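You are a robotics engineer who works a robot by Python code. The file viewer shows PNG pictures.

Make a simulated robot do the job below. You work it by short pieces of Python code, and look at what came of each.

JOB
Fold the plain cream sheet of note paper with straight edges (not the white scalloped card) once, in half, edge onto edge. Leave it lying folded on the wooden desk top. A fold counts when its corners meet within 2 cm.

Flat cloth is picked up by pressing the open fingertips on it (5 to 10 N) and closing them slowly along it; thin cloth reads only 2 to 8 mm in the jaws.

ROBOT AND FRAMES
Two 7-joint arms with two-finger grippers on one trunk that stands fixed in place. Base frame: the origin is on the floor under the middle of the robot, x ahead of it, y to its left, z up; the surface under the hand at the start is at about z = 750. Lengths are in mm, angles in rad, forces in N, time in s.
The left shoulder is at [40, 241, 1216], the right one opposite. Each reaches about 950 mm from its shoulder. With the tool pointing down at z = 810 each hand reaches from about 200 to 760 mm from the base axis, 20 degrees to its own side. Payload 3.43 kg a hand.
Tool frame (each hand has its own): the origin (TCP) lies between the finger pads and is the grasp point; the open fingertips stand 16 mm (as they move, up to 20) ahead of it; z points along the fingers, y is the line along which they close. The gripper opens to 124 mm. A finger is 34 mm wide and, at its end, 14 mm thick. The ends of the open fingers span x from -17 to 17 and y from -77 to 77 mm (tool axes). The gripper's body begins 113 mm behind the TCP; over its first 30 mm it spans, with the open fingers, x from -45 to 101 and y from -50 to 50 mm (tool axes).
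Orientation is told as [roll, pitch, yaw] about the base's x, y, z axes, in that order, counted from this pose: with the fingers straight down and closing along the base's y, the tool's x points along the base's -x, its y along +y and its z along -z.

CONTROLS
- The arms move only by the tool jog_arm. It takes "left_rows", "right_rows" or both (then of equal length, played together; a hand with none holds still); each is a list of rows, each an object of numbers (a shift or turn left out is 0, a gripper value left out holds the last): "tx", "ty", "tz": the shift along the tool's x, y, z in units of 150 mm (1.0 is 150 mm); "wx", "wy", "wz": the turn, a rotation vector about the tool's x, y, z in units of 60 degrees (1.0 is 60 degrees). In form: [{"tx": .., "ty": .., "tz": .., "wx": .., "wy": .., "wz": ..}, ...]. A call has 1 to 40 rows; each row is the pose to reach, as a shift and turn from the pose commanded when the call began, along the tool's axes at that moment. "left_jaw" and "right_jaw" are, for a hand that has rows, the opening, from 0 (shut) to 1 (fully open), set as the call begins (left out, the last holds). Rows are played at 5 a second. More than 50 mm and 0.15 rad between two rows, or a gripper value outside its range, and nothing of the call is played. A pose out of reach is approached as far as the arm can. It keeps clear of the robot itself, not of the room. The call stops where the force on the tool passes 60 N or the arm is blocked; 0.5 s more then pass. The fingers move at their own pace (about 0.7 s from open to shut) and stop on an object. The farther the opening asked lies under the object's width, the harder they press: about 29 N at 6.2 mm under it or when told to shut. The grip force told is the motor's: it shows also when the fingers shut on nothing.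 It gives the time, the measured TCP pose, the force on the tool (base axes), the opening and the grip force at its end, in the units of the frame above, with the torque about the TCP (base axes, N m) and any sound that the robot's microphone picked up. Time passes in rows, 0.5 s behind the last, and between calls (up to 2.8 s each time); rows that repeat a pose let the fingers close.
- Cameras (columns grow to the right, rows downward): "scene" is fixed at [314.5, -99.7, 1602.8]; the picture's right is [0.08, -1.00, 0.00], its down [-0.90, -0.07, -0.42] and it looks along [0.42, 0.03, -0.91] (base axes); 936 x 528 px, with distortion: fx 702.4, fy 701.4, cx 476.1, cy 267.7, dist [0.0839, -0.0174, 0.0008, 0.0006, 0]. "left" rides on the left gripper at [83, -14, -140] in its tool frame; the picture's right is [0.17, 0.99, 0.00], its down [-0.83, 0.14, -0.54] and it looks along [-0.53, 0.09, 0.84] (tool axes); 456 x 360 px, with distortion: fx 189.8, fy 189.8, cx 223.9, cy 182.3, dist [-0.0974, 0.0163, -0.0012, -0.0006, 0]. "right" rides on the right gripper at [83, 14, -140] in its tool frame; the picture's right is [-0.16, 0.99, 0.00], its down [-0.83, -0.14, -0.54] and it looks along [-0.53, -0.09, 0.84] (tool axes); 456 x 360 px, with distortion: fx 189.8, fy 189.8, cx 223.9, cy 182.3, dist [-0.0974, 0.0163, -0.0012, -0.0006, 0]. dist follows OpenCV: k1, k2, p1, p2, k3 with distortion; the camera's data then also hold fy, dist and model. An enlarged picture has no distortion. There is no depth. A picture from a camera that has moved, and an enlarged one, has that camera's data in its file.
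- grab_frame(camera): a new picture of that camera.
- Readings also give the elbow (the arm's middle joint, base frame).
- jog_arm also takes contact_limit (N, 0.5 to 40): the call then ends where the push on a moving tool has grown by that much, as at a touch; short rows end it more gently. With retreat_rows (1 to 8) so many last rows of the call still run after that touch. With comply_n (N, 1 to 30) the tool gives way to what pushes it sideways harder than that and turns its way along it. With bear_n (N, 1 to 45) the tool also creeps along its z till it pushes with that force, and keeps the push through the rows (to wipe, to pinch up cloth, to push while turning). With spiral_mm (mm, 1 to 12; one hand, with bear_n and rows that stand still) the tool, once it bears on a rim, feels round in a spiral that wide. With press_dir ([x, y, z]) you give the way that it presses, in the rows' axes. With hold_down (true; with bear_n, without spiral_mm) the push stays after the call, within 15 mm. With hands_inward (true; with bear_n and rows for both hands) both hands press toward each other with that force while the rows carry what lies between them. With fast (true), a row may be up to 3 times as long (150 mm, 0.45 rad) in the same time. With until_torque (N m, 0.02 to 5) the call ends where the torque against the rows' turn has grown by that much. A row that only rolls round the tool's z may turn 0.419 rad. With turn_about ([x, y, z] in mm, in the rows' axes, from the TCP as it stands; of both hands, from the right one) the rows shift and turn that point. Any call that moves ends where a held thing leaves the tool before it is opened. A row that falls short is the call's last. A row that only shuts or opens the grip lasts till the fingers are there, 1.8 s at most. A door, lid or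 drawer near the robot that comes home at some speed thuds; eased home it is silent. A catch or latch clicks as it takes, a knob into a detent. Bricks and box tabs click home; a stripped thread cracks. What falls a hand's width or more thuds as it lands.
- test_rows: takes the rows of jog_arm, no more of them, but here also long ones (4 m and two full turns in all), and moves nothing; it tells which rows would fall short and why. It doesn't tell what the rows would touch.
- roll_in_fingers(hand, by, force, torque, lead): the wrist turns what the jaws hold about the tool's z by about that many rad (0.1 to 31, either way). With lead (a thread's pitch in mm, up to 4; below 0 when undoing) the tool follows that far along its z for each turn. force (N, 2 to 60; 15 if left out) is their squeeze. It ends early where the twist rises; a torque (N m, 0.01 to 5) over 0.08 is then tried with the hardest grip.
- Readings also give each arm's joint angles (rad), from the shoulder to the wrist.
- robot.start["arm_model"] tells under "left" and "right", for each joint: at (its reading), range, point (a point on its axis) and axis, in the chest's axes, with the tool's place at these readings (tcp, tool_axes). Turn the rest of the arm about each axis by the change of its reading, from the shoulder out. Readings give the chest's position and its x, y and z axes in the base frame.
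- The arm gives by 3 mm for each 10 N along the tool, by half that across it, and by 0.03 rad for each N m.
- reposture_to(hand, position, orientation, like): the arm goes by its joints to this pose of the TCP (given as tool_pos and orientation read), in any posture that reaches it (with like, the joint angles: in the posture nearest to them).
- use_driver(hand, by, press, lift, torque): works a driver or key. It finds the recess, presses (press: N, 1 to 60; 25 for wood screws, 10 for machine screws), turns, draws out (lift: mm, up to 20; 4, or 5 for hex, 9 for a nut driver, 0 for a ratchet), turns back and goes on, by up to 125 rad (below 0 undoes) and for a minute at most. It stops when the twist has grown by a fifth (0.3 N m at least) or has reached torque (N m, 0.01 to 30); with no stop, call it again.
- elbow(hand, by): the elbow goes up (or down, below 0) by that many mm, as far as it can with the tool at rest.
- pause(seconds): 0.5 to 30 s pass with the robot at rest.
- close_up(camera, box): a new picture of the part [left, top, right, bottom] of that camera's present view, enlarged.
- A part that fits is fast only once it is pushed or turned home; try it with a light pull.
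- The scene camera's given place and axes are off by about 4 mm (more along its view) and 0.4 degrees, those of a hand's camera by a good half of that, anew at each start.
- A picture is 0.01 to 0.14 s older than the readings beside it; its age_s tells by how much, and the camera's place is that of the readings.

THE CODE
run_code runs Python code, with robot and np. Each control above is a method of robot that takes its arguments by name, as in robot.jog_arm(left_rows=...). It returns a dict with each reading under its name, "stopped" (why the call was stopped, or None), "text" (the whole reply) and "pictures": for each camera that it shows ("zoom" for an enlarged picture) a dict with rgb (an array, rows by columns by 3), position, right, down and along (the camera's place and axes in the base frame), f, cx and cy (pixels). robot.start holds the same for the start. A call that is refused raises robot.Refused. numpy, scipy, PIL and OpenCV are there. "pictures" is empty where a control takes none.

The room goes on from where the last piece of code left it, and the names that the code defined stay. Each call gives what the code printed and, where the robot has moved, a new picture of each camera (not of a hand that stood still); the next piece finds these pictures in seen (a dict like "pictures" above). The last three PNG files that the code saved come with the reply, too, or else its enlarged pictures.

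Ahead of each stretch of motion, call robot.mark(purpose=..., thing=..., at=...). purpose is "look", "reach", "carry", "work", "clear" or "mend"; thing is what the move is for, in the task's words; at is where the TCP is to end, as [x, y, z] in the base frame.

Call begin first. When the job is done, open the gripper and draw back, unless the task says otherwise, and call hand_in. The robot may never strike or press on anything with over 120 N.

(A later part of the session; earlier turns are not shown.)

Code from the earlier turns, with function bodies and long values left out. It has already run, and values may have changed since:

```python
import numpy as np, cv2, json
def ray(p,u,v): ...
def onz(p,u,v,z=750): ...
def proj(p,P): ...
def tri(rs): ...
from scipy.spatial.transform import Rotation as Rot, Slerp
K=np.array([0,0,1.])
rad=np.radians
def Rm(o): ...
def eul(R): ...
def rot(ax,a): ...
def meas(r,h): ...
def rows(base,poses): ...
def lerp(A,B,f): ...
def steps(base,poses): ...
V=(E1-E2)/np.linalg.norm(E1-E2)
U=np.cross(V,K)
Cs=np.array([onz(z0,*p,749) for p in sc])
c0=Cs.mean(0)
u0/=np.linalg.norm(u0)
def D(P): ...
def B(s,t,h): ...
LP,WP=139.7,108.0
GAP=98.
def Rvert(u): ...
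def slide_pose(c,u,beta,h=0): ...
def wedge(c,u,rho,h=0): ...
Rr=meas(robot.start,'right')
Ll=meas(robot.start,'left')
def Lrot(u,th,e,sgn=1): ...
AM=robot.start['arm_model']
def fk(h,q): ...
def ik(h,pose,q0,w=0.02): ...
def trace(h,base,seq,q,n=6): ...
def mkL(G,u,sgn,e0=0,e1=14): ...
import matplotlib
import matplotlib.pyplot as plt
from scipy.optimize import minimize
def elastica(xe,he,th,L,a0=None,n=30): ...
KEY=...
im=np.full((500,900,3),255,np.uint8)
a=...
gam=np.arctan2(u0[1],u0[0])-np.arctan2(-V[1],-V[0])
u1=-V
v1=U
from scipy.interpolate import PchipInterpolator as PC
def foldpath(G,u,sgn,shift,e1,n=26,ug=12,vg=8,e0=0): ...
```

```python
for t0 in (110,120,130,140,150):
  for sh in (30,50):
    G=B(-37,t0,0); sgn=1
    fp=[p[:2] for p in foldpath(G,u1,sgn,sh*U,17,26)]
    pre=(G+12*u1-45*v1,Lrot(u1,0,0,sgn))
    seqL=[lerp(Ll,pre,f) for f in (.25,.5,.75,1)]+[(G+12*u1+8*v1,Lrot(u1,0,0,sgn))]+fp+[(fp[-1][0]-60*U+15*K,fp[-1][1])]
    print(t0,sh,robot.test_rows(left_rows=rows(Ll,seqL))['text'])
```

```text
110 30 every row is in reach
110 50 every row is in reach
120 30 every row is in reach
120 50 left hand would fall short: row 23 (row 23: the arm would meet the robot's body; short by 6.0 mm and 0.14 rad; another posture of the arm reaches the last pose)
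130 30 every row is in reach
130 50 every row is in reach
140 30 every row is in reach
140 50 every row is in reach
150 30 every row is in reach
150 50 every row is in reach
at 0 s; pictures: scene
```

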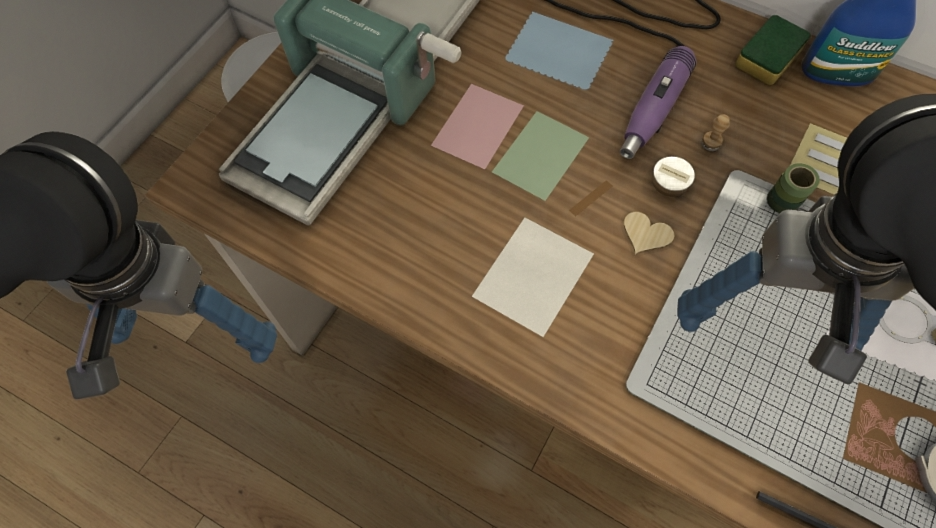

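```python
cmd={'left':Ll,'right':Rr}; last=robot.start
def ease(f): return f*f*(3-2*f)
def show(r):
    print('t',r['time_s'],'stopped',r['stopped'])
    for h in ('left','right'):
        if h+'_tool_pos' in r:
            p,R=meas(r,h)
            print(h,'D',D(p),'eul',np.degrees(r[h+'_orientation']),'F',r[h+'_force'],'T',r[h+'_ft_torque'],'gap',r[h+'_finger_gap'],'grip',r[h+'_gripper_force'],'err',p-cmd[h][0],round(Rot.from_matrix(R.T@cmd[h][1]).magnitude(),3),'q',r[h+'_joint angles'])
def go(left=None,right=None,test=True,**kw):
    global last
    a={}
    for h,ps in (('left',left),('right',right)):
        if ps is not None:
            a[h+'_rows']=rows(cmd[h],ps); print(h,'max step',steps(cmd[h],ps))
    if test:
        t=robot.test_rows(**a)['text']
        if 'every row is in reach' not in t: raise RuntimeError(t)
    r=robot.jog_arm(**a,**kw); last=r
    for h,ps in (('left',left),('right',right)):
        if ps is not None: cmd[h]=ps[-1] if not r['stopped'] and 'bear_n' not in kw else meas(r,h)
    show(r); return r
G=B(-35,145,0); c1=G+u1*LP/2+v1*WP/2
hov=slide_pose(c0,u0,rad(30),25)
preL=(G+12*u1-45*v1,Lrot(u1,0,0,1))
N=22; Rp=[];Lp=[]
for k in range(1,N+1):
    f=ease(k/N); p,R=lerp(Rr,hov,f); p=p+K*45*np.sin(np.pi*f)*f; Rp.append((p,R)); Lp.append(lerp(Ll,preL,f))
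robot.mark(purpose='reach',thing='cream sheet of note paper',at=hov[0].tolist())
r=go(left=Lp,right=Rp,left_jaw=0.32,right_jaw=GAP/124)
```

```text
left max step (np.float64(15.860746661949058), 0.12888652024199188)
right max step (np.float64(21.961407996729424), 0.08594043432644209)
t 5.0 stopped None
left D [-80.75 132.58   0.2 ] eul [-89.95  -0.06  64.86] F [0.2, -0.5, 0.2] T [0.01, 0.01, 0.02] gap 40.0 grip 0.1 err [-0.86 -0.06  0.2 ] 0.003 q [-0.084, 0.241, -0.463, 1.522, 0.159, 0.265, 1.463]
right D [156.56  27.29  46.7 ] eul [  0.06 -30.25  62.91] F [0.6, 0.1, 0.0] T [-0.04, -0.03, 0.02] gap 98.0 grip 0.1 err [ 0.06 -0.3  -1.13] 0.005 q [0.929, 0.271, -0.719, 0.909, 1.501, -1.461, -0.393]
at 5 s; pictures: scene, right, left
```

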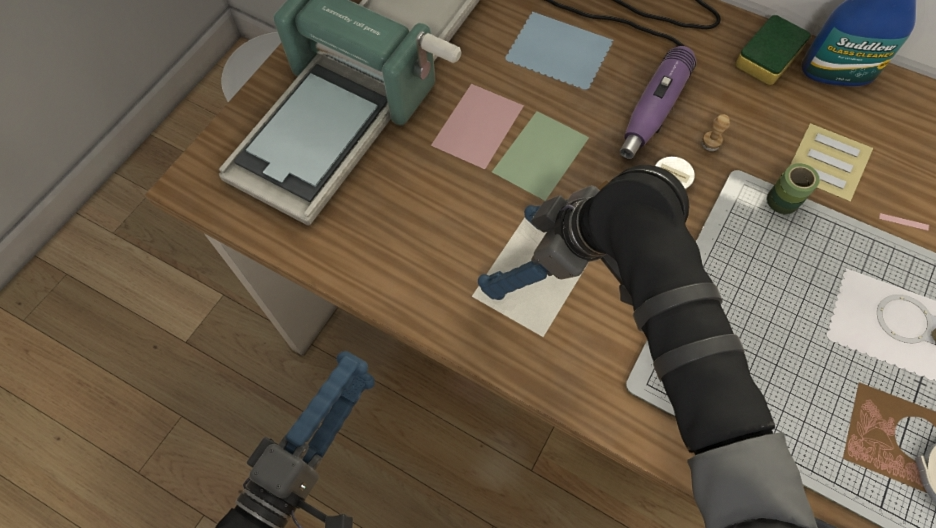

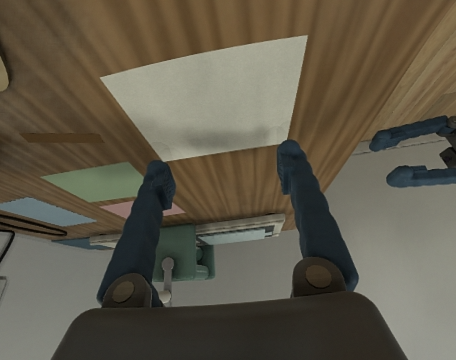

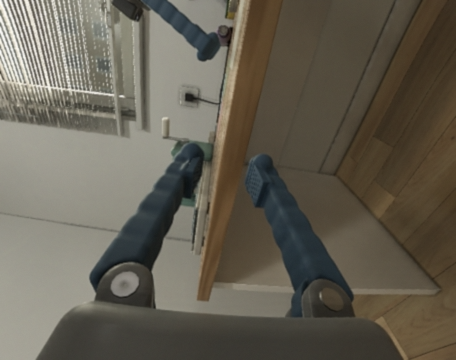

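```python
pr=seen['right']
for p in [(101,77),(308,35),(287,143),(164,162)]: print(D(onz(pr,*p,749)))
print([D(c) for c in Cs])
za=robot.close_up(camera='right',box=[350,105,456,200])['pictures']['zoom']
zb=robot.close_up(camera='left',box=[160,0,300,110])['pictures']['zoom']
zc=robot.close_up(camera='scene',box=[230,340,420,500])['pictures']['zoom']
```

```text
[223.81 -53.2    0.  ]
[ 85.68 -47.96   0.  ]
[88.43 60.51  0.  ]
[228.51  55.19   0.  ]
[array([231.12,  51.4 ,   0.  ]), array([226.97, -56.49,   0.  ]), array([ 87.81, -51.29,   0.  ]), array([91.63, 56.39,  0.  ])]
at 5 s; pictures: 066_zoom.png, 067_zoom.png, 068_zoom.png
```

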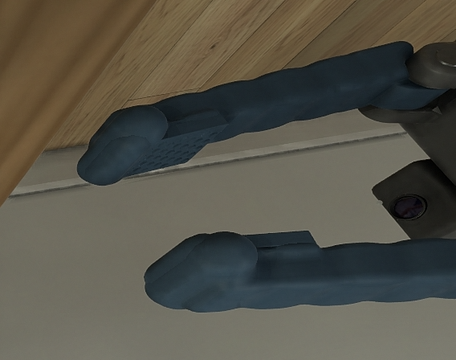

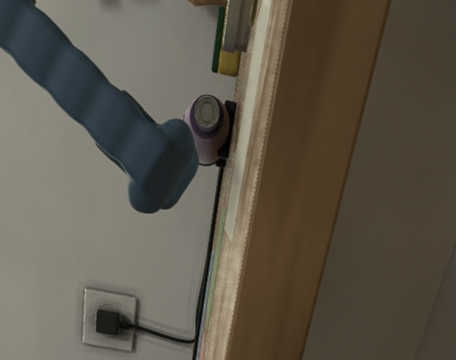

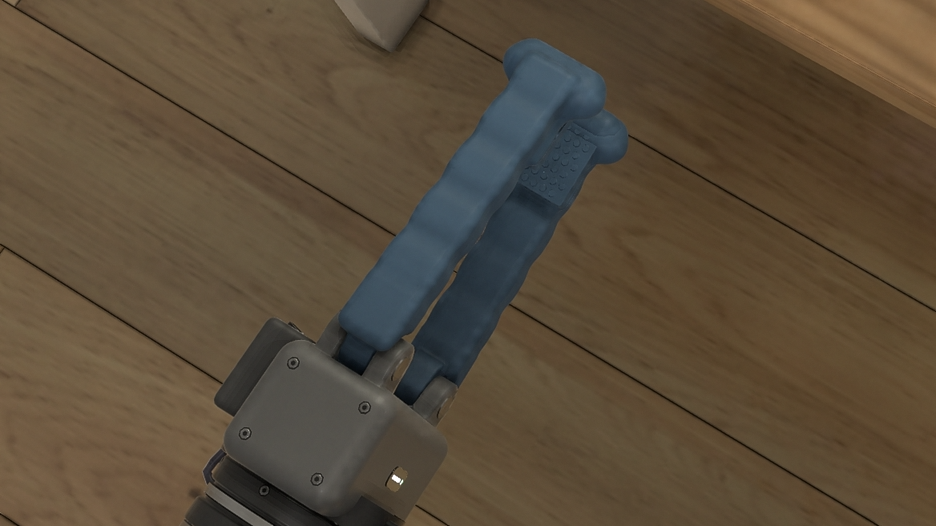

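```python
for p in [(293,0),(260,180),(229,359)]:
    o,d=ray(zb,*p); oD=D(o); dD=np.array([d@U,d@V,d[2]])
    print('left top edge at s=0',oD+dD*(0-oD[0])/dD[0])
for p in [(392,0),(352,180),(312,359)]:
    o,d=ray(zb,*p); oD=D(o); dD=np.array([d@U,d@V,d[2]])
    print('left low edge at s=0',oD+dD*(0-oD[0])/dD[0])
for p in [(140,10),(50,147),(0,205)]: print('right',D(onz(za,*p,749)))
for p in [(700,0),(936,115)]: print('scene',D(onz(zc,*p,749)))
# check of the scene camera against the left fingertip capsule
pL,RL=meas(last,'left')
for x in (-10,10):
    P=pL+RL@np.array([x,-27,12.5]); print(proj(zc,P),proj(za,P),proj(za,pL+RL@np.array([x,27,12.5])))
c0=c0-2.3*U+2.8*V
tgt=slide_pose(c0,u0,rad(30),-4)
robot.mark(purpose='reach',thing='cream sheet of note paper',at=slide_pose(c0,u0,rad(30),0)[0].tolist())
ps=[slide_pose(c0,u0,rad(30),h) for h in (20,15,10,7,4,2,0,-1.5,-3,-4.5)]
r=go(right=ps,contact_limit=3)
```

```text
left top edge at s=0 [ 0.   -6.88 -1.96]
left top edge at s=0 [ 0.   36.18 -1.76]
left top edge at s=0 [ 0.   93.68 -2.19]
left low edge at s=0 [  0.   -11.69 -30.34]
left low edge at s=0 [  0.    31.07 -32.03]
left low edge at s=0 [  0.    88.31 -34.21]
right [ 1.4 23.3  0. ]
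right [-2.97 79.65  0.  ]
right [ -0.8  113.84   0.  ]
scene [ -6.48 108.42   0.  ]
scene [-1.29  6.21  0.  ]
[524.88  70.3 ] [178.68 272.86] [112.36 164.75]
[570.01  96.23] [215.95 247.27] [141.33 134.15]
right max step (np.float64(6.174949392505175), 3.601187530363011e-17)
t 7.4 stopped stopped in row 9 (right hand): the force on the tool changed by as much as was asked; the commanded pose now lies on the row's line, as far along as the tool got
left D [-80.84 132.76   0.3 ] eul [-89.78   0.06  64.92] F [0.8, -0.3, -0.4] T [0.0, 0.02, 0.0] gap 40.0 grip 0.1 err [-0.86  0.14  0.3 ] 0.004 q [-0.084, 0.241, -0.463, 1.522, 0.159, 0.264, 1.463]
right D [154.59  30.57  24.4 ] eul [  0.   -30.14  62.91] F [-0.2, -0.5, 0.0] T [-0.01, -0.02, 0.02] gap 98.0 grip 0.1 err [0. 0. 0.] 0.0 q [0.915, 0.246, -0.719, 0.852, 1.475, -1.407, -0.449]
at 7 s; pictures: scene, right
```

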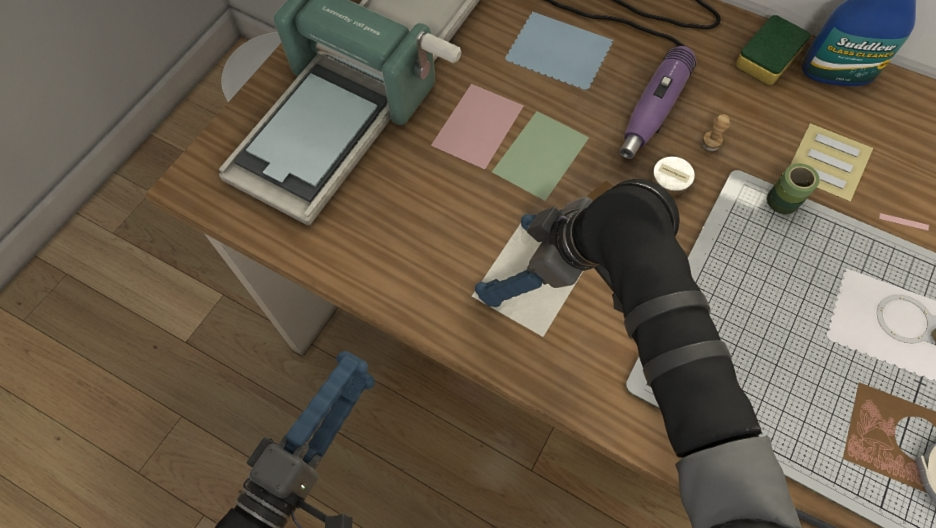

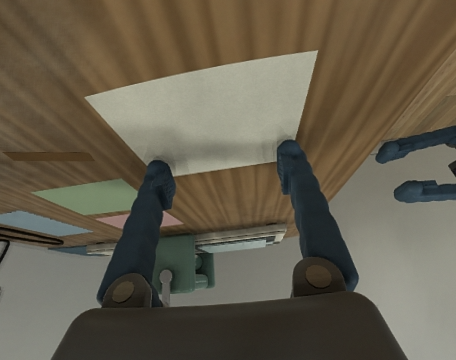

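```python
print(r['text'])
za=robot.close_up(camera='left',box=[170,10,270,90])['pictures']['zoom']
zb=robot.close_up(camera='scene',box=[450,195,610,345])['pictures']['zoom']
zc=robot.close_up(camera='right',box=[110,110,330,220])['pictures']['zoom']
pR,RR=meas(last,'right')
for y in (-56,56):
    P=pR+RR@np.array([10,y,12.5]); q=P-c0; print('sphere in sheet',q@u0,q@np.cross(K,u0),q[2],proj(za,P),proj(zb,P),proj(zc,P))
```

```text
time_s: 7.4
left_tool_pos: [546.5, 78.9, 749.3]
left_orientation: [-1.567, 0.001, 1.133]
left_force: [0.8, -0.3, -0.4]
left_ft_torque: [0.0, 0.02, 0.0]
left_finger_gap: 40.0
left_gripper_force: 0.1
left_joint angles: [-0.084, 0.241, -0.463, 1.522, 0.159, 0.264, 1.463]
left_elbow: [41.8, 314.2, 857.4]
right_tool_pos: [716.7, -113.2, 773.4]
right_orientation: [0.0, -0.526, 1.098]
right_force: [-0.2, -0.5, 0.0]
right_ft_torque: [-0.01, -0.02, 0.02]
right_finger_gap: 98.0
right_gripper_force: 0.1
right_joint angles: [0.915, 0.246, -0.719, 0.852, 1.475, -1.407, -0.449]
right_elbow: [339.9, -310.3, 1015.7]
right joints allow a turn about the tool's z of: [3.491, -2.443]
chest position: [0.6, 0.9, 1215.2]
chest axes: [[1.0, 0.0, 0.0], [0.0, 1.0, 0.0], [0.0, 0.0, 1.0]]
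stopped in row 9 (right hand): the force on the tool changed by as much as was asked; the commanded pose now lies on the row's line, as far along as the tool got
sphere in sheet 52.498800180824546 25.286757376043518 8.568940520854426 [260.86 195.6 ] [477.39 135.49] [113.37 191.43]
sphere in sheet -59.50119981717724 25.28608835902679 8.568940520854426 [266.22 187.07] [328.06 362.75] [360.03 153.66]
at 7 s; pictures: 072_zoom.png, 073_zoom.png, 074_zoom.png
```

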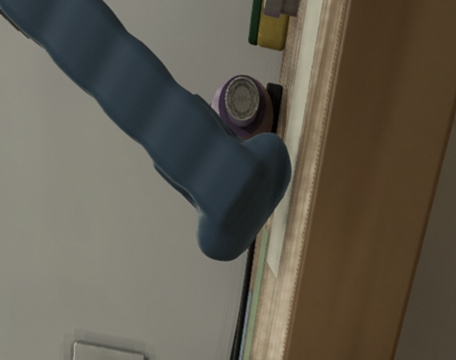

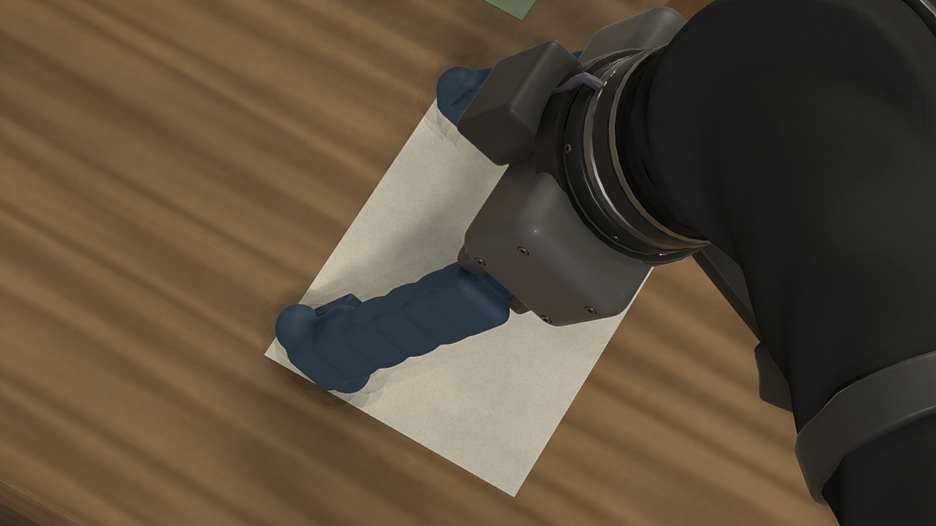

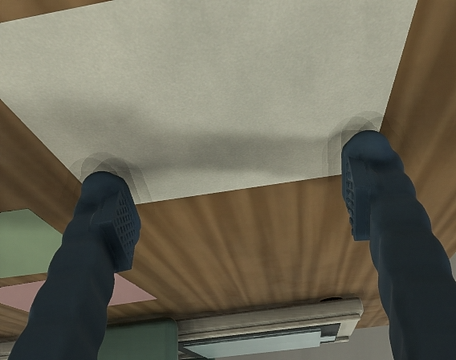

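```python
def spath(f,h): return slide_pose(c0+(c1-c0)*f,rot(K,-gam*f)@u0,rad(30)*(1-f),h)
cmd['right']=slide_pose(c0,u0,rad(30),1.5)
ps=[spath(0,0.5),spath(0,0.2)]+[spath(0.4*ease(k/11),0.2) for k in range(1,12)]
robot.mark(purpose='carry',thing='cream sheet of note paper',at=spath(1,0)[0].tolist())
r=go(right=ps,bear_n=5,press_dir=(cmd['right'][1].T@-K).tolist())
print(r['text'].split('\n')[-1]); print(r['right_tool_pos']-ps[-1][0])
```

```text
right max step (np.float64(6.2853807675431845), 0.08817822656696045)
t 10.4 stopped None
left D [-80.84 132.54   0.4 ] eul [-89.78   0.06  64.92] F [0.8, 0.4, 0.1] T [0.0, 0.02, 0.0] gap 40.0 grip 0.1 err [-0.96 -0.06  0.4 ] 0.004 q [-0.086, 0.241, -0.463, 1.522, 0.159, 0.264, 1.463]
right D [117.83  58.55  22.9 ] eul [ -0.06 -18.16  27.79] F [0.1, -1.1, 3.1] T [0.08, 0.04, 0.02] gap 98.0 grip 0.1 err [0. 0. 0.] 0.0 q [0.902, 0.159, -0.848, 1.031, 1.148, -1.581, 0.574]
chest axes: [[1.0, 0.0, 0.0001], [0.0, 1.0, 0.0001], [-0.0001, -0.0001, 1.0]]
[ 0.55 -0.26  0.72]
at 10 s; pictures: scene, right
```

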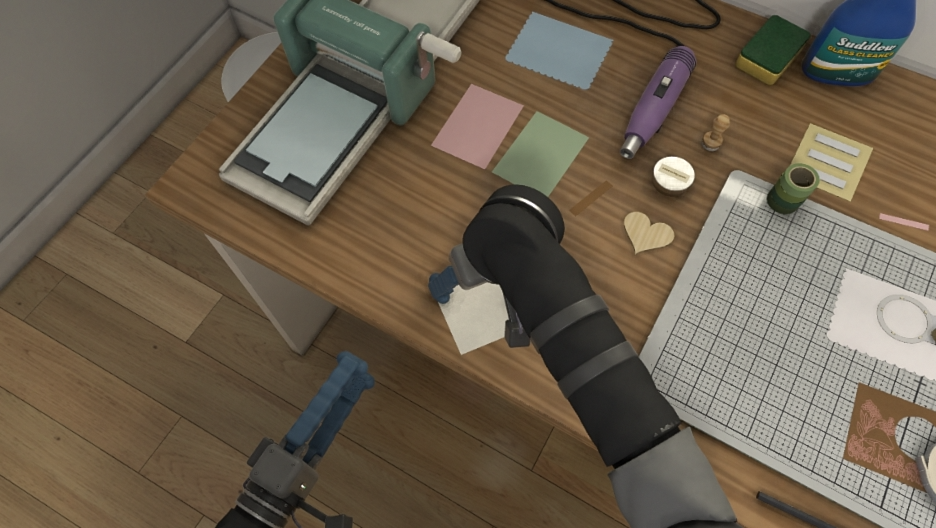

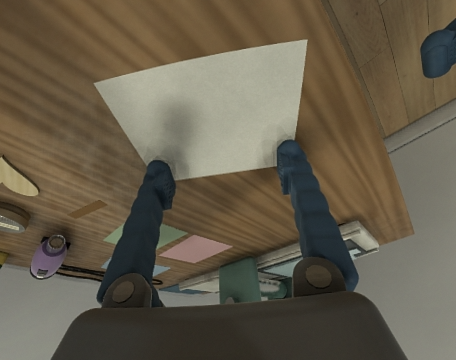

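```python
pr=seen['right']
A1=onz(pr,94,83,750);A2=onz(pr,308,40,750)
ue=(A1-A2)/np.linalg.norm(A1-A2); ce=(A1+A2)/2+np.cross(K,ue)*WP/2
print(np.linalg.norm(A1-A2),D(ce),D(c0+(c1-c0)*.4),np.degrees(np.arctan2(ue[1],ue[0])),np.degrees(np.arctan2(u0[1],u0[0])-gam*.4))
print('edge',D(onz(pr,322,0,750)),D(onz(pr,384,140,750)),D(onz(pr,413,233,750)))
ps=[spath(0.4+0.6*ease(k/15),0.7+0.6*k/15) for k in range(1,16)]
ps.append(ps[-1])
r=go(right=ps,bear_n=5,press_dir=(cmd['right'][1].T@-K).tolist())
print(r['right_tool_pos']-ps[-1][0])
```

```text
136.63986178160587 [99.99 31.65  1.  ] [101.85  31.74   0.  ] -62.34239423227566 -62.25152730972891
edge [-2.27 18.64  1.  ] [ -2.52 155.74   1.  ] [  0.78 515.66   1.  ]
right max step (np.float64(6.547610373231186), 0.09711927256512336)
t 13.9 stopped None
left D [-80.84 132.76   0.4 ] eul [-89.78   0.06  64.92] F [-0.8, 1.1, -0.4] T [-0.01, 0.02, 0.01] gap 40.0 grip 0.1 err [-0.86  0.14  0.4 ] 0.004 q [-0.084, 0.241, -0.463, 1.522, 0.159, 0.264, 1.463]
right D [54.96 79.34 21.3 ] eul [  0.     0.11 -25.1 ] F [0.3, -0.6, 3.8] T [-0.02, -0.06, 0.05] gap 98.0 grip 0.5 err [0. 0. 0.] 0.0 q [0.979, -0.099, -0.721, 0.73, 1.169, -1.951, 1.613]
[ 0.95 -0.24  0.5 ]
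at 14 s; pictures: scene, right
```

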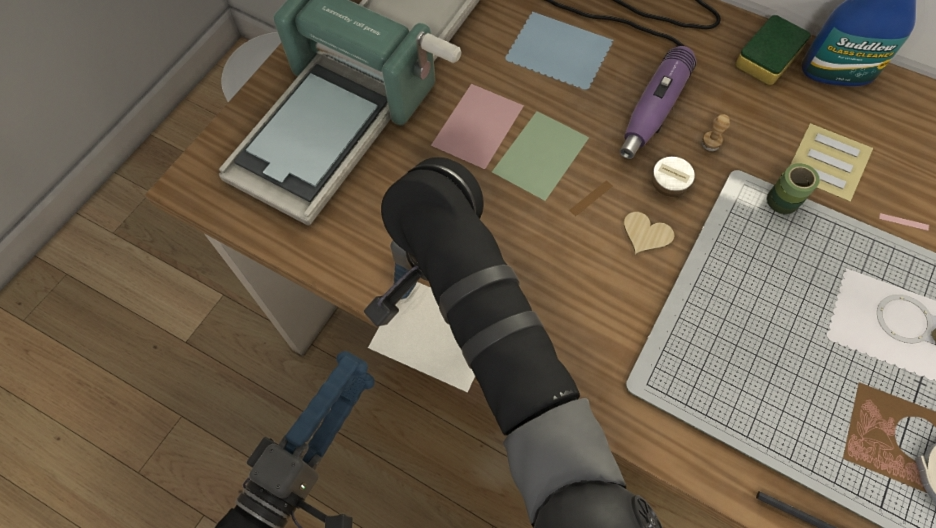

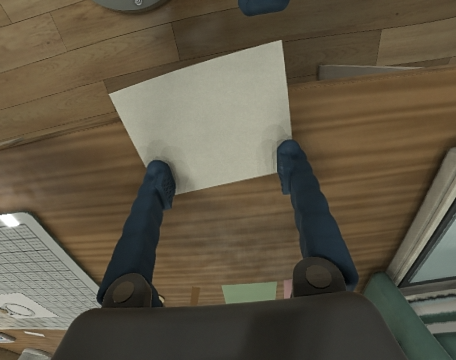

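```python
pr=seen['right']
za=robot.close_up(camera='left',box=[170,0,310,180])['pictures']['zoom']
zb=robot.close_up(camera='scene',box=[320,270,520,410])['pictures']['zoom']
zc=robot.close_up(camera='right',box=[85,20,320,210])['pictures']['zoom']
```

```text
at 14 s; pictures: 081_zoom.png, 082_zoom.png, 083_zoom.png
```

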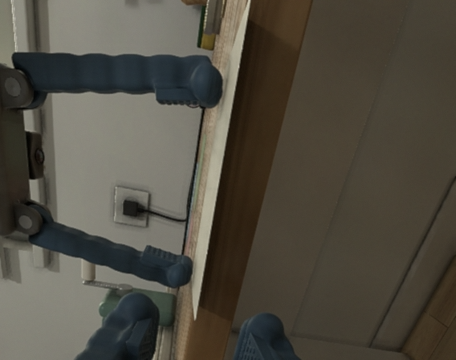

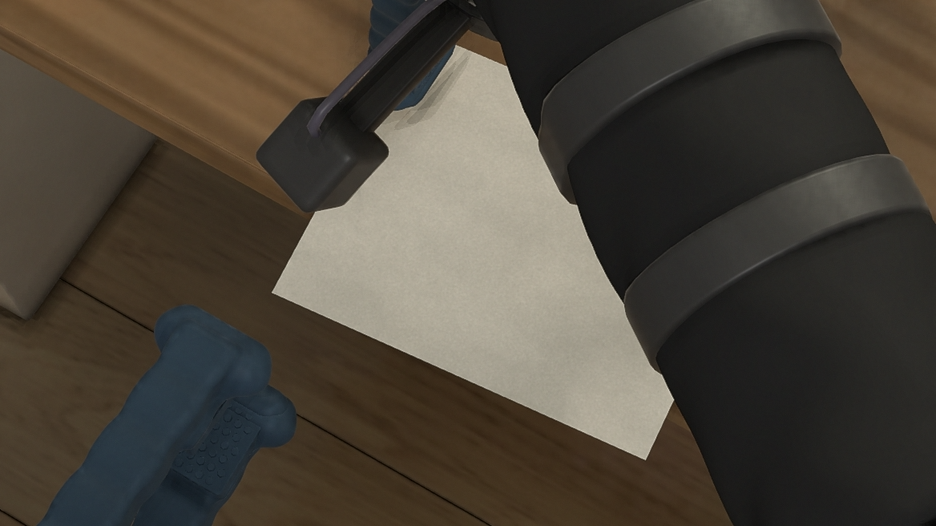

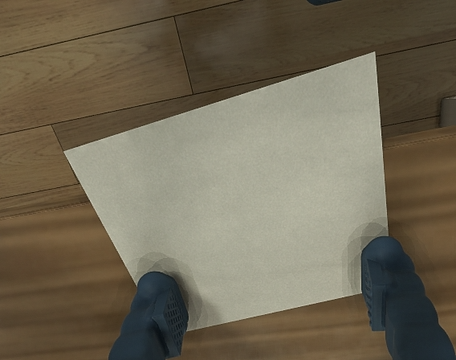

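```python
P,e=tri([ray(za,196,320),ray(zb,272,292),ray(zc,375,51)]);print(D(P),e)
P2,e=tri([ray(za,196,320),ray(zc,375,51)]);print(D(P2),e)
for z in (749,750):
    print('scene',[D(onz(zb,*p,z)) for p in [(272,292),(646,460),(456,46)]])
    print('right',[D(onz(zc,*p,z)) for p in [(375,51),(64,152),(387,230),(138,285),(190,330),(360,293)]])
    print('edge',[D(onz(zc,*p,z)) for p in [(10,218),(440,131)]])
```

```text
[-35.35 135.86  -1.25] [np.float64(0.7503462560619286), np.float64(2.467573857143256), np.float64(1.8996136415307816)]
[-36.82 136.43  -1.35] [np.float64(0.4683583977553744), np.float64(0.46835839775536636)]
scene [array([-33.68, 133.94,   0.  ]), array([-21.59,  -4.99,   0.  ]), array([ 74.59, 127.44,   0.  ])]
right [array([-36.92, 136.52,   0.  ]), array([-24.4 ,  -1.84,   0.  ]), array([ 37.05, 142.67,   0.  ]), array([45.66,  4.84,  0.  ]), array([80.84, 24.32,  0.  ]), array([ 72.09, 128.22,   0.  ])]
edge [array([ -1.23, -43.77,   0.  ]), array([ -4.21, 164.57,   0.  ])]
scene [array([-33.89, 133.63,   1.  ]), array([-21.82,  -5.14,   1.  ]), array([ 74.25, 127.14,   1.  ])]
right [array([-36.86, 136.25,   1.  ]), array([-24.41,  -1.25,   1.  ]), array([ 36.66, 142.37,   1.  ]), array([45.22,  5.39,  1.  ]), array([80.17, 24.75,  1.  ]), array([ 71.48, 128.  ,   1.  ])]
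edge [array([ -1.39, -42.92,   1.  ]), array([ -4.35, 164.13,   1.  ])]
at 14 s; pictures: none, as the robot has not moved
```

```python
g1=rad(85.1); u1=np.cos(g1)*U-np.sin(g1)*V; v1=np.cross(K,u1); G=B(-36,135.8,0)
fp=[p[:2] for p in foldpath(G,u1,1,45*U+10*V,17,26)]
print(robot.test_rows(left_rows=rows(cmd['left'],[(G+12*u1+8*v1,Lrot(u1,0,0,1))]+fp))['text'])
p0,Ra=cmd['right']; offR=np.array([0,-56,12.5]); cap0=p0+Ra@offR
print(D(cap0),(cap0-G)@u1,(cap0-G)@v1)
def wedge2(rho,dh=0):
    R=rot(U,rho)@Rvert(-V); return (cap0-V*6.5*rho+dh*K-R@offR,R)
ps=[wedge2(rad(62)*ease(k/15),0.3*np.sin(np.pi*k/15)) for k in range(1,16)]; ps+= [ps[-1]]*2
robot.mark(purpose='work',thing='hold down the right end of the cream sheet',at=ps[-1][0].tolist())
r=go(right=ps,bear_n=4,press_dir=(cmd['right'][1].T@-K).tolist())
print(r['right_tool_pos']-ps[-1][0])
```

```text
every row is in reach
[54.83 23.34  8.8 ] 119.8117911952155 80.89427489784775
right max step (np.float64(6.700226372216953), 0.10805010189976143)
t 17.5 stopped None
left D [-81.33 132.64   0.6 ] eul [-89.78   0.    64.92] F [0.0, 0.6, -0.2] T [-0.01, 0.03, 0.03] gap 40.0 grip 0.3 err [-1.36  0.24  0.6 ] 0.004 q [-0.084, 0.241, -0.463, 1.522, 0.159, 0.264, 1.463]
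right D [55.99 33.81 62.8 ] eul [ 61.99   0.11 -24.81] F [-1.7, 0.4, 18.4] T [-0.17, 0.31, -0.05] gap 95.5 grip 0.1 err [0. 0. 0.] 0.0 q [0.408, 0.243, -0.251, 1.395, 1.604, -1.319, 0.862]
[ 2.    1.55 -1.31]
at 18 s; pictures: scene, right
```

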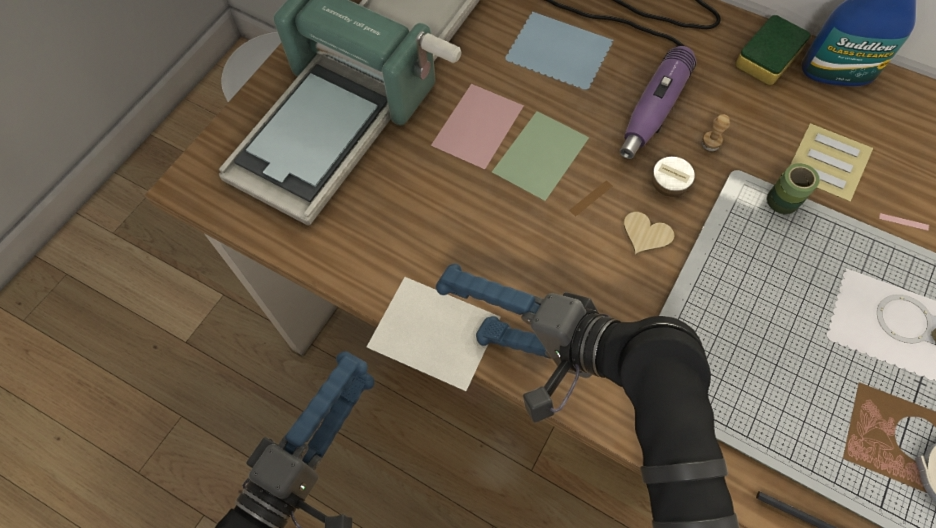

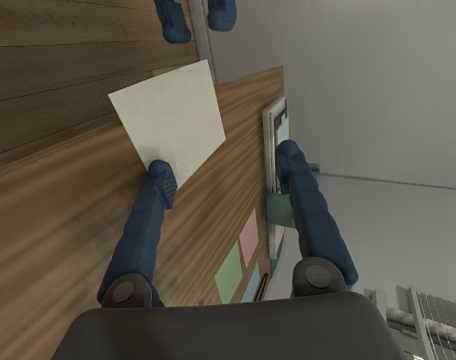

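```python
za=robot.close_up(camera='left',box=[170,0,310,180])['pictures']['zoom']
zb=robot.close_up(camera='scene',box=[330,260,530,400])['pictures']['zoom']
zc=robot.close_up(camera='right',box=[85,45,255,215])['pictures']['zoom']
def quad(p,seed,thr=None):
    im=p['rgb'].astype(int); s=im[seed[1],seed[0]]
    m=((im.min(2)>0.72*s.min())&(im[...,2]>0.68*im[...,0])).astype(np.uint8)
    n,l=cv2.connectedComponents(cv2.morphologyEx(m,cv2.MORPH_OPEN,np.ones((3,3)))); m=(l==l[seed[1],seed[0]]).astype(np.uint8)
    c=max(cv2.findContours(m,cv2.RETR_EXTERNAL,cv2.CHAIN_APPROX_NONE)[0],key=len)
    return cv2.approxPolyDP(c,3,True)[:,0]
for p,s in ((zb,(400,270)),(zc,(230,130))):
    for q in quad(p,s): print(q,D(onz(p,*map(float,q),749.5)))
    print()
```

```text
[371  63] [ 72.93 146.08   0.5 ]
[230 327] [-33.82 135.59   0.5 ]
[603 491] [-20.73  -2.48   0.5 ]
[674 338] [36.84  2.92  0.5 ]
[670 333] [37.72  4.96  0.5 ]
[652 336] [33.79  9.74  0.5 ]
[643 322] [36.62 14.83  0.5 ]
[631 314] [37.09 19.77  0.5 ]
[635 299] [42.42 21.24  0.5 ]
[629 284] [46.1  25.68  0.5 ]
[635 283] [47.42 24.08  0.5 ]
[632 279] [48.17 25.68  0.5 ]
[669 218] [73.79 25.56  0.5 ]
[700 201] [84.55 19.31  0.5 ]
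[533 130] [79.03 83.08  0.5 ]
[508 132] [74.06 90.3   0.5 ]
[490 112] [77.5 99.7  0.5]

[310  45] [-37.72 139.41   0.5 ]
[108 113] [-25.5    1.94   0.5 ]
[184 251] [30.85  7.03  0.5 ]
[198 247] [32.61 14.39  0.5 ]
[199 240] [30.03 16.31  0.5 ]
[211 243] [34.25 21.8   0.5 ]
[217 238] [33.71 26.06  0.5 ]
[222 248] [39.38 26.71  0.5 ]
[241 260] [50.73 35.31  0.5 ]
[254 305] [78.1  33.19  0.5 ]
[347 209] [ 68.47 149.62   0.5 ]
at 18 s; pictures: 088_zoom.png, 089_zoom.png, 090_zoom.png
```

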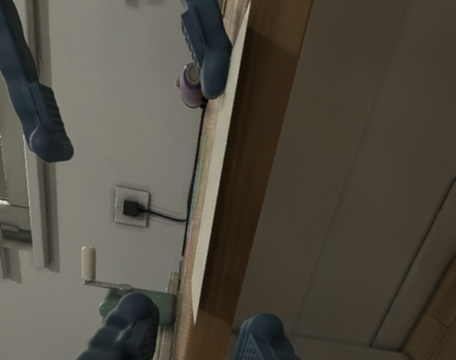

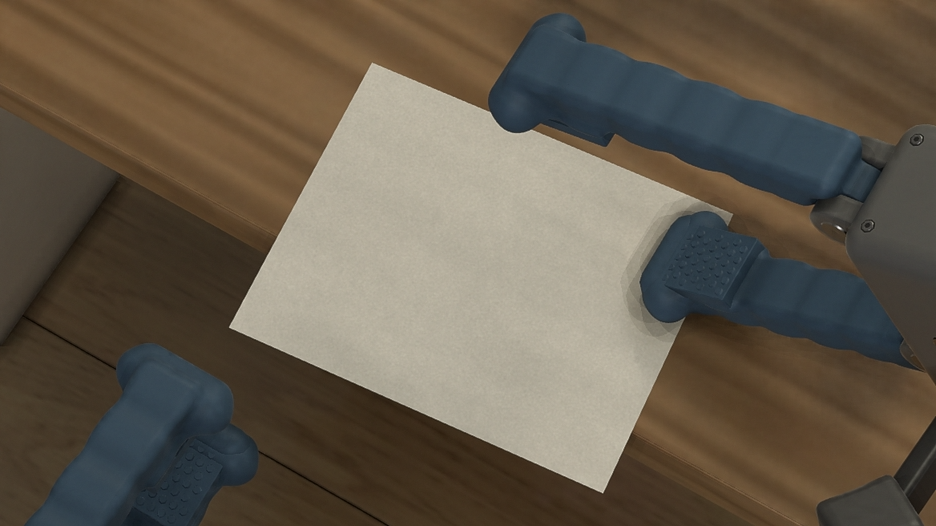

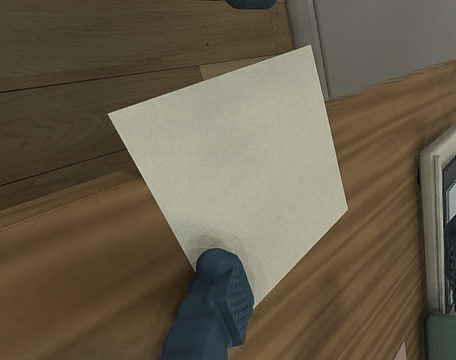

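```python
g1=rad(84.7); u1=np.cos(g1)*U-np.sin(g1)*V; v1=np.cross(K,u1); G=B(-37,138,0)
grip=(G+12*u1+8*v1+1*K,Lrot(u1,0,0,1))
Lp=[lerp(cmd['left'],grip,ease(k/7)) for k in range(1,8)]
Rp=[(cmd['right'][0]+K*2.6*min(1,k/3),cmd['right'][1]) for k in range(1,8)]
robot.mark(purpose='reach',thing='overhanging corner of the cream sheet',at=grip[0].tolist())
r=go(left=Lp,right=Rp)
```

```text
left max step (np.float64(11.163406650021697), 0.01968711042555704)
right max step (np.float64(0.8666666666666742), 0.0)
t 19.3 stopped None
left D [-29.8  127.65   0.3 ] eul [-89.9    0.17  70.19] F [0.2, -0.3, 0.5] T [0.02, -0.01, 0.01] gap 40.0 grip 0.1 err [-1.33  1.57 -0.7 ] 0.004 q [-0.014, 0.063, -0.387, 1.4, 0.136, 0.241, 1.372]
right D [55.63 33.86 63.2 ] eul [ 62.34  -0.06 -24.92] F [1.0, -0.4, 14.5] T [-0.16, 0.05, 0.06] gap 95.4 grip 0.0 err [-0.3  0.2 -2.2] 0.007 q [0.403, 0.241, -0.25, 1.398, 1.604, -1.316, 0.853]
at 19 s; pictures: scene, left
```

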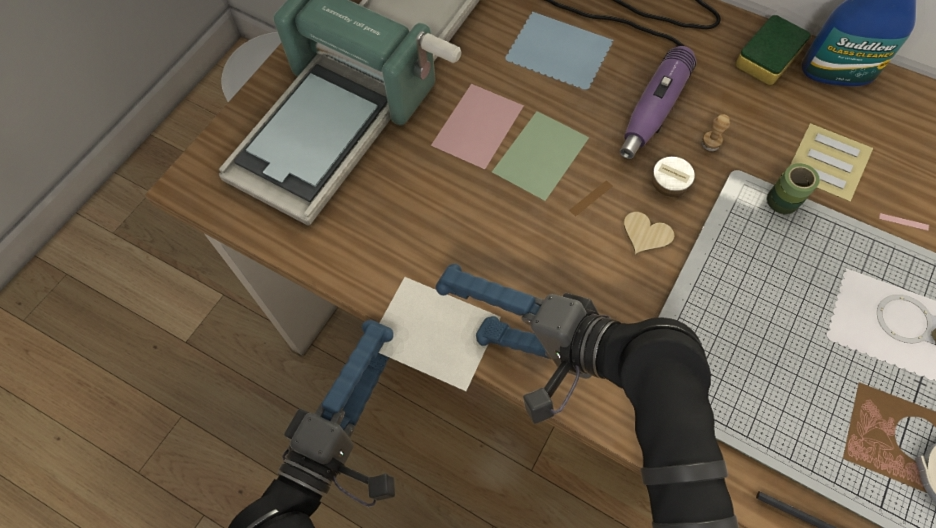

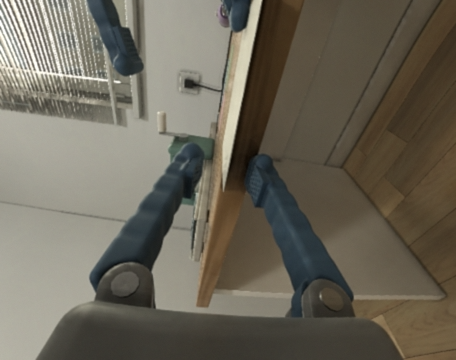

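```python
Lp=[cmd['left']]*6
Rp=[(cmd['right'][0]+K*4.0*min(1,k/3),cmd['right'][1]) for k in range(1,7)]
robot.mark(purpose='work',thing='grip the corner of the cream sheet',at=grip[0].tolist())
r=go(left=Lp,right=Rp,left_jaw=0.0)
za=robot.close_up(camera='left',box=[160,100,300,230])['pictures']['zoom']
zb=robot.close_up(camera='scene',box=[330,260,530,400])['pictures']['zoom']
zc=robot.close_up(camera='right',box=[85,20,275,215])['pictures']['zoom']
```

```text
left max step (np.float64(0.0), 0.0)
right max step (np.float64(1.3333333333333712), 0.0)
t 20.9 stopped stopped in row 6 (left hand): the force on the tool passed its limit at 83 N (the readings are from after the stop); the commanded pose is now the measured one
left D [-28.93 128.16   1.5 ] eul [-90.01   0.06  70.19] F [6.2, 0.5, 1.7] T [0.03, -0.13, -0.2] gap 1.1 grip 31.8 err [0. 0. 0.] 0.0 q [-0.014, 0.061, -0.386, 1.401, 0.138, 0.239, 1.372]
right D [54.27 34.66 63.9 ] eul [ 62.57   0.06 -24.87] F [0.1, 1.4, 2.3] T [-0.01, 0.09, -0.01] gap 97.6 grip 0.1 err [0. 0. 0.] 0.0 q [0.398, 0.244, -0.25, 1.407, 1.607, -1.316, 0.859]
at 22 s; hardest force stop 83 N; pictures: scene, left, 096_zoom.png, 097_zoom.png, 098_zoom.png
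```

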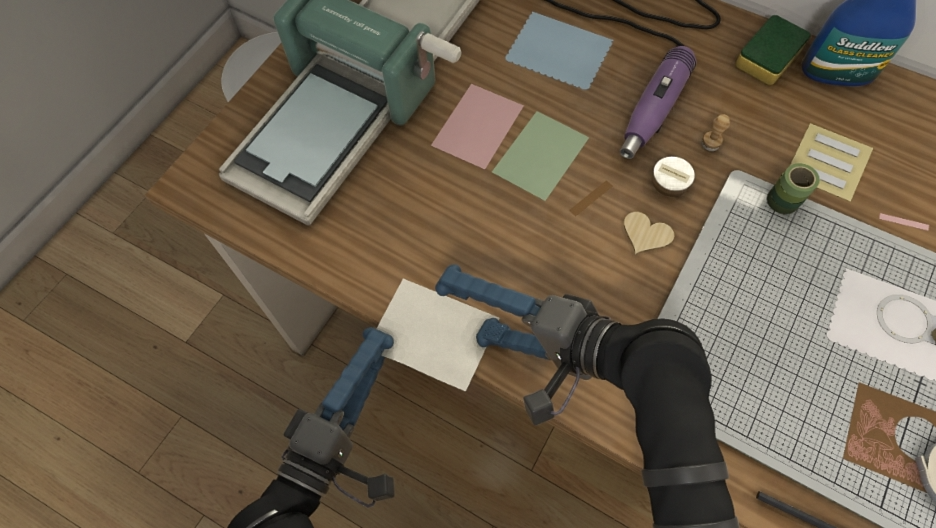

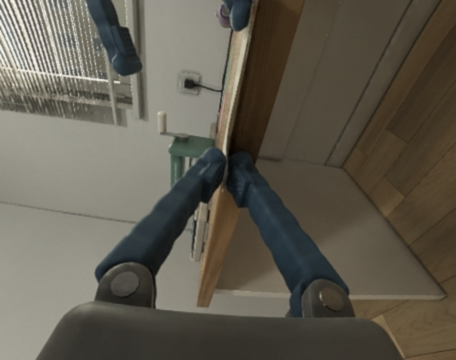

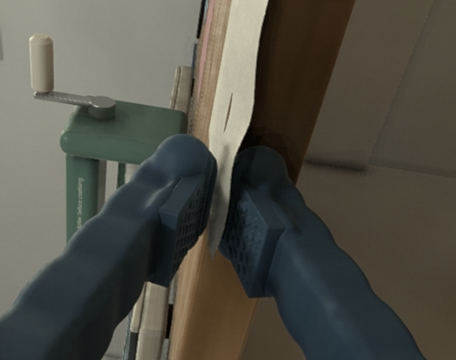

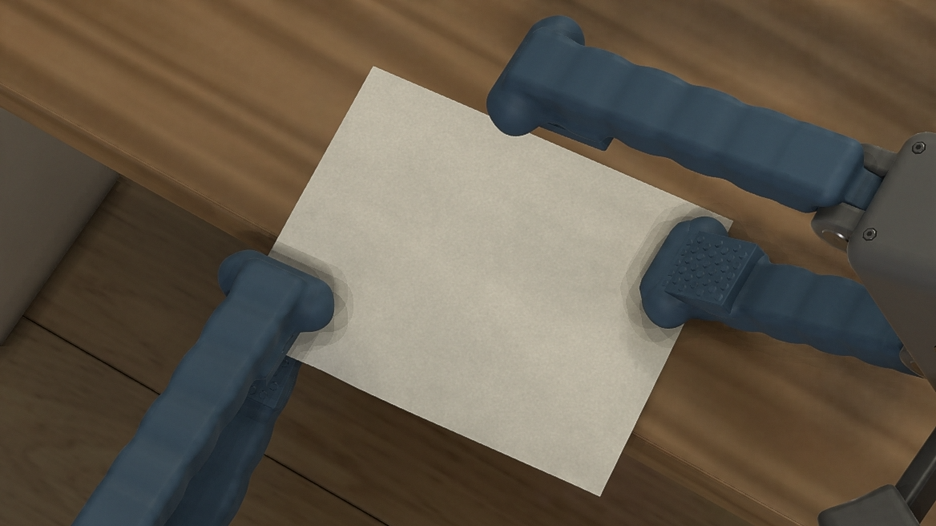

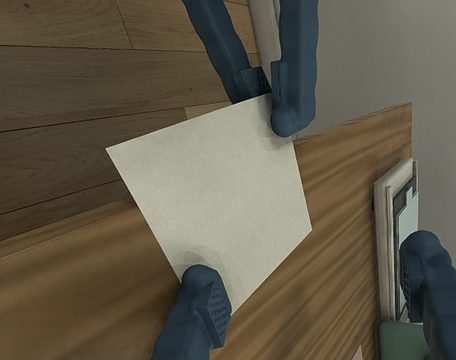

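```python
print(r['text'])
r=robot.pause(seconds=0.5); last=r; show(r)
za=robot.close_up(camera='left',box=[195,125,265,200])['pictures']['zoom']
zb=robot.close_up(camera='scene',box=[345,305,425,375])['pictures']['zoom']
zc=robot.close_up(camera='right',box=[170,40,240,100])['pictures']['zoom']
```

```text
time_s: 20.9
left_tool_pos: [591.6, 52.8, 750.5]
left_orientation: [-1.571, 0.001, 1.225]
left_force: [6.2, 0.5, 1.7]
left_mean force: [1.33, 1.32, 2.55]
left_ft_torque: [0.03, -0.13, -0.2]
left_finger_gap: 1.1
left_gripper_force: 31.8
left_joint angles: [-0.014, 0.061, -0.386, 1.401, 0.138, 0.239, 1.372]
left_elbow: [63.9, 251.6, 848.1]
right_tool_pos: [627.5, -67.1, 812.9]
right_orientation: [1.092, 0.001, -0.434]
right_force: [0.1, 1.4, 2.3]
right_mean force: [1.7, 1.39, 9.05]
right_ft_torque: [-0.01, 0.09, -0.01]
right_finger_gap: 97.6
right_gripper_force: 0.1
right_joint angles: [0.398, 0.244, -0.25, 1.407, 1.607, -1.316, 0.859]
right_elbow: [208.7, -322.7, 896.8]
left joints allow a turn about the tool's z of: [2.793, -2.443]
right joints allow a turn about the tool's z of: [2.094, -3.84]
chest position: [-0.1, 0.1, 1215.8]
chest axes: [[1.0, 0.0, 0.0001], [0.0, 1.0, -0.0001], [-0.0001, 0.0001, 1.0]]
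stops so far: 1, the hardest at 83 N
stopped in row 6 (left hand): the force on the tool passed its limit at 83 N (the readings are from after the stop); the commanded pose is now the measured one
t 26.6 stopped None
left D [-29.69 128.14   2.7 ] eul [-89.9    0.06  70.19] F [-0.9, 1.4, 2.9] T [0.01, -0.02, -0.02] gap 1.1 grip 29.3 err [-0.7  0.3  1.2] 0.002 q [-0.017, 0.063, -0.386, 1.407, 0.138, 0.236, 1.372]
right D [54.22 34.53 64.  ] eul [ 62.4   -0.06 -24.87] F [0.0, -0.1, 0.6] T [0.01, 0.04, 0.0] gap 97.6 grip 0.1 err [-0.1 -0.1  0.1] 0.004 q [0.398, 0.244, -0.25, 1.408, 1.607, -1.316, 0.859]
at 27 s; pictures: scene, 101_zoom.png, 102_zoom.png, 103_zoom.png
```

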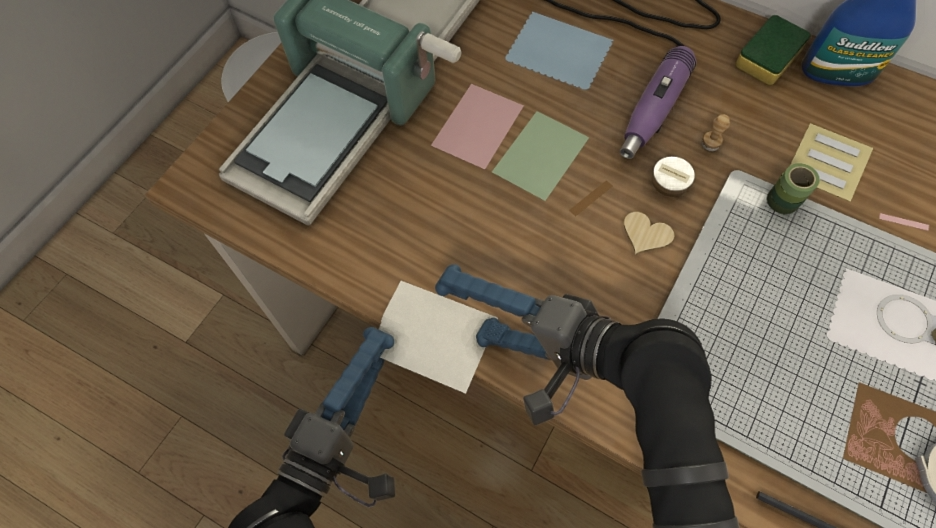

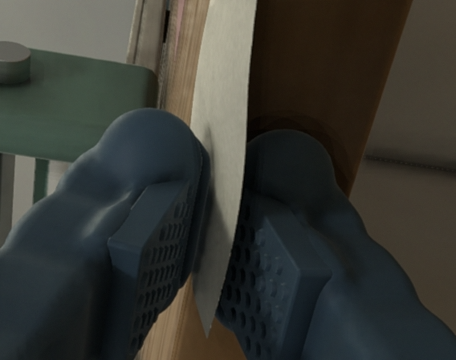

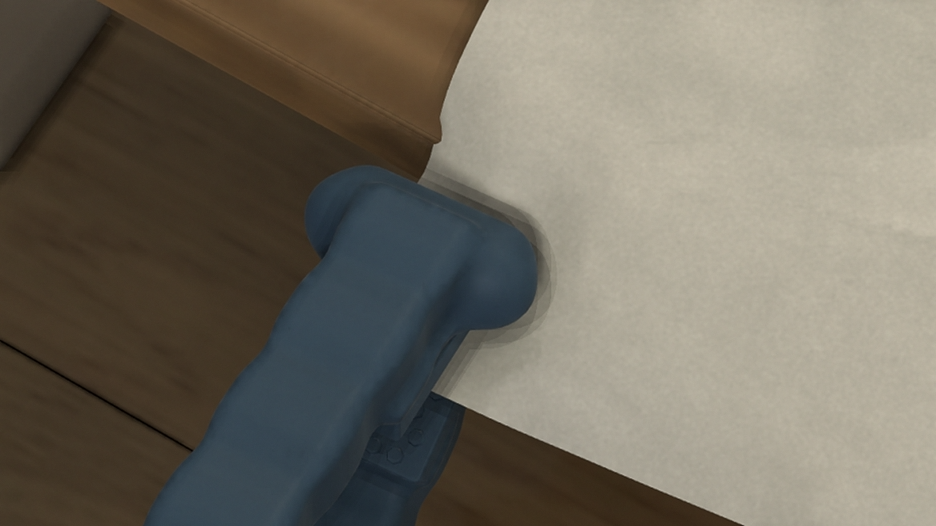

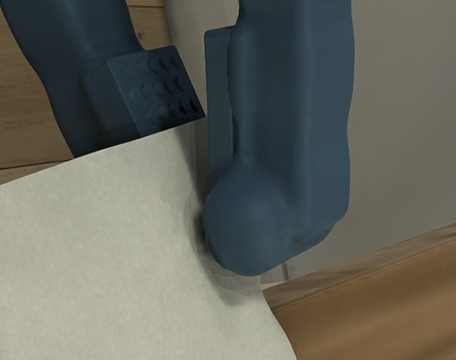

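```python
za=robot.close_up(camera='left',box=[185,20,285,200])['pictures']['zoom']
zb=robot.close_up(camera='scene',box=[345,270,515,400])['pictures']['zoom']
zc=robot.close_up(camera='right',box=[100,45,250,205])['pictures']['zoom']
for p,s in ((zb,(400,270)),):
    for q in quad(p,s): print(q,D(onz(p,*map(float,q),749.5)))
```

```text
[348  43] [ 65.62 147.61   0.5 ]
[277 181] [ 13.31 141.62   0.5 ]
[265 218] [  0.78 138.11   0.5 ]
[266 224] [ -0.78 136.73   0.5 ]
[322 259] [ -1.96 114.88   0.5 ]
[334 288] [ -8.27 106.4    0.5 ]
[323 302] [-13.91 106.93   0.5 ]
[318 327] [-21.64 103.89   0.5 ]
[311 333] [-24.39 104.74   0.5 ]
[299 334] [-26.52 107.84   0.5 ]
[281 360] [-36.44 108.16   0.5 ]
[612 499] [-23.85  -3.71   0.5 ]
[686 326] [35.51  3.64  0.5 ]
[668 327] [32.44  8.39  0.5 ]
[646 303] [35.91 18.3   0.5 ]
[648 287] [40.84 20.36  0.5 ]
[644 275] [43.69 23.44  0.5 ]
[652 273] [45.51 21.56  0.5 ]
[648 263] [47.79 24.32  0.5 ]
[686 197] [73.2  24.75  0.5 ]
[711 187] [80.13 19.45  0.5 ]
[713 182] [81.95 19.72  0.5 ]
at 30 s; pictures: 105_zoom.png, 106_zoom.png, 107_zoom.png
```

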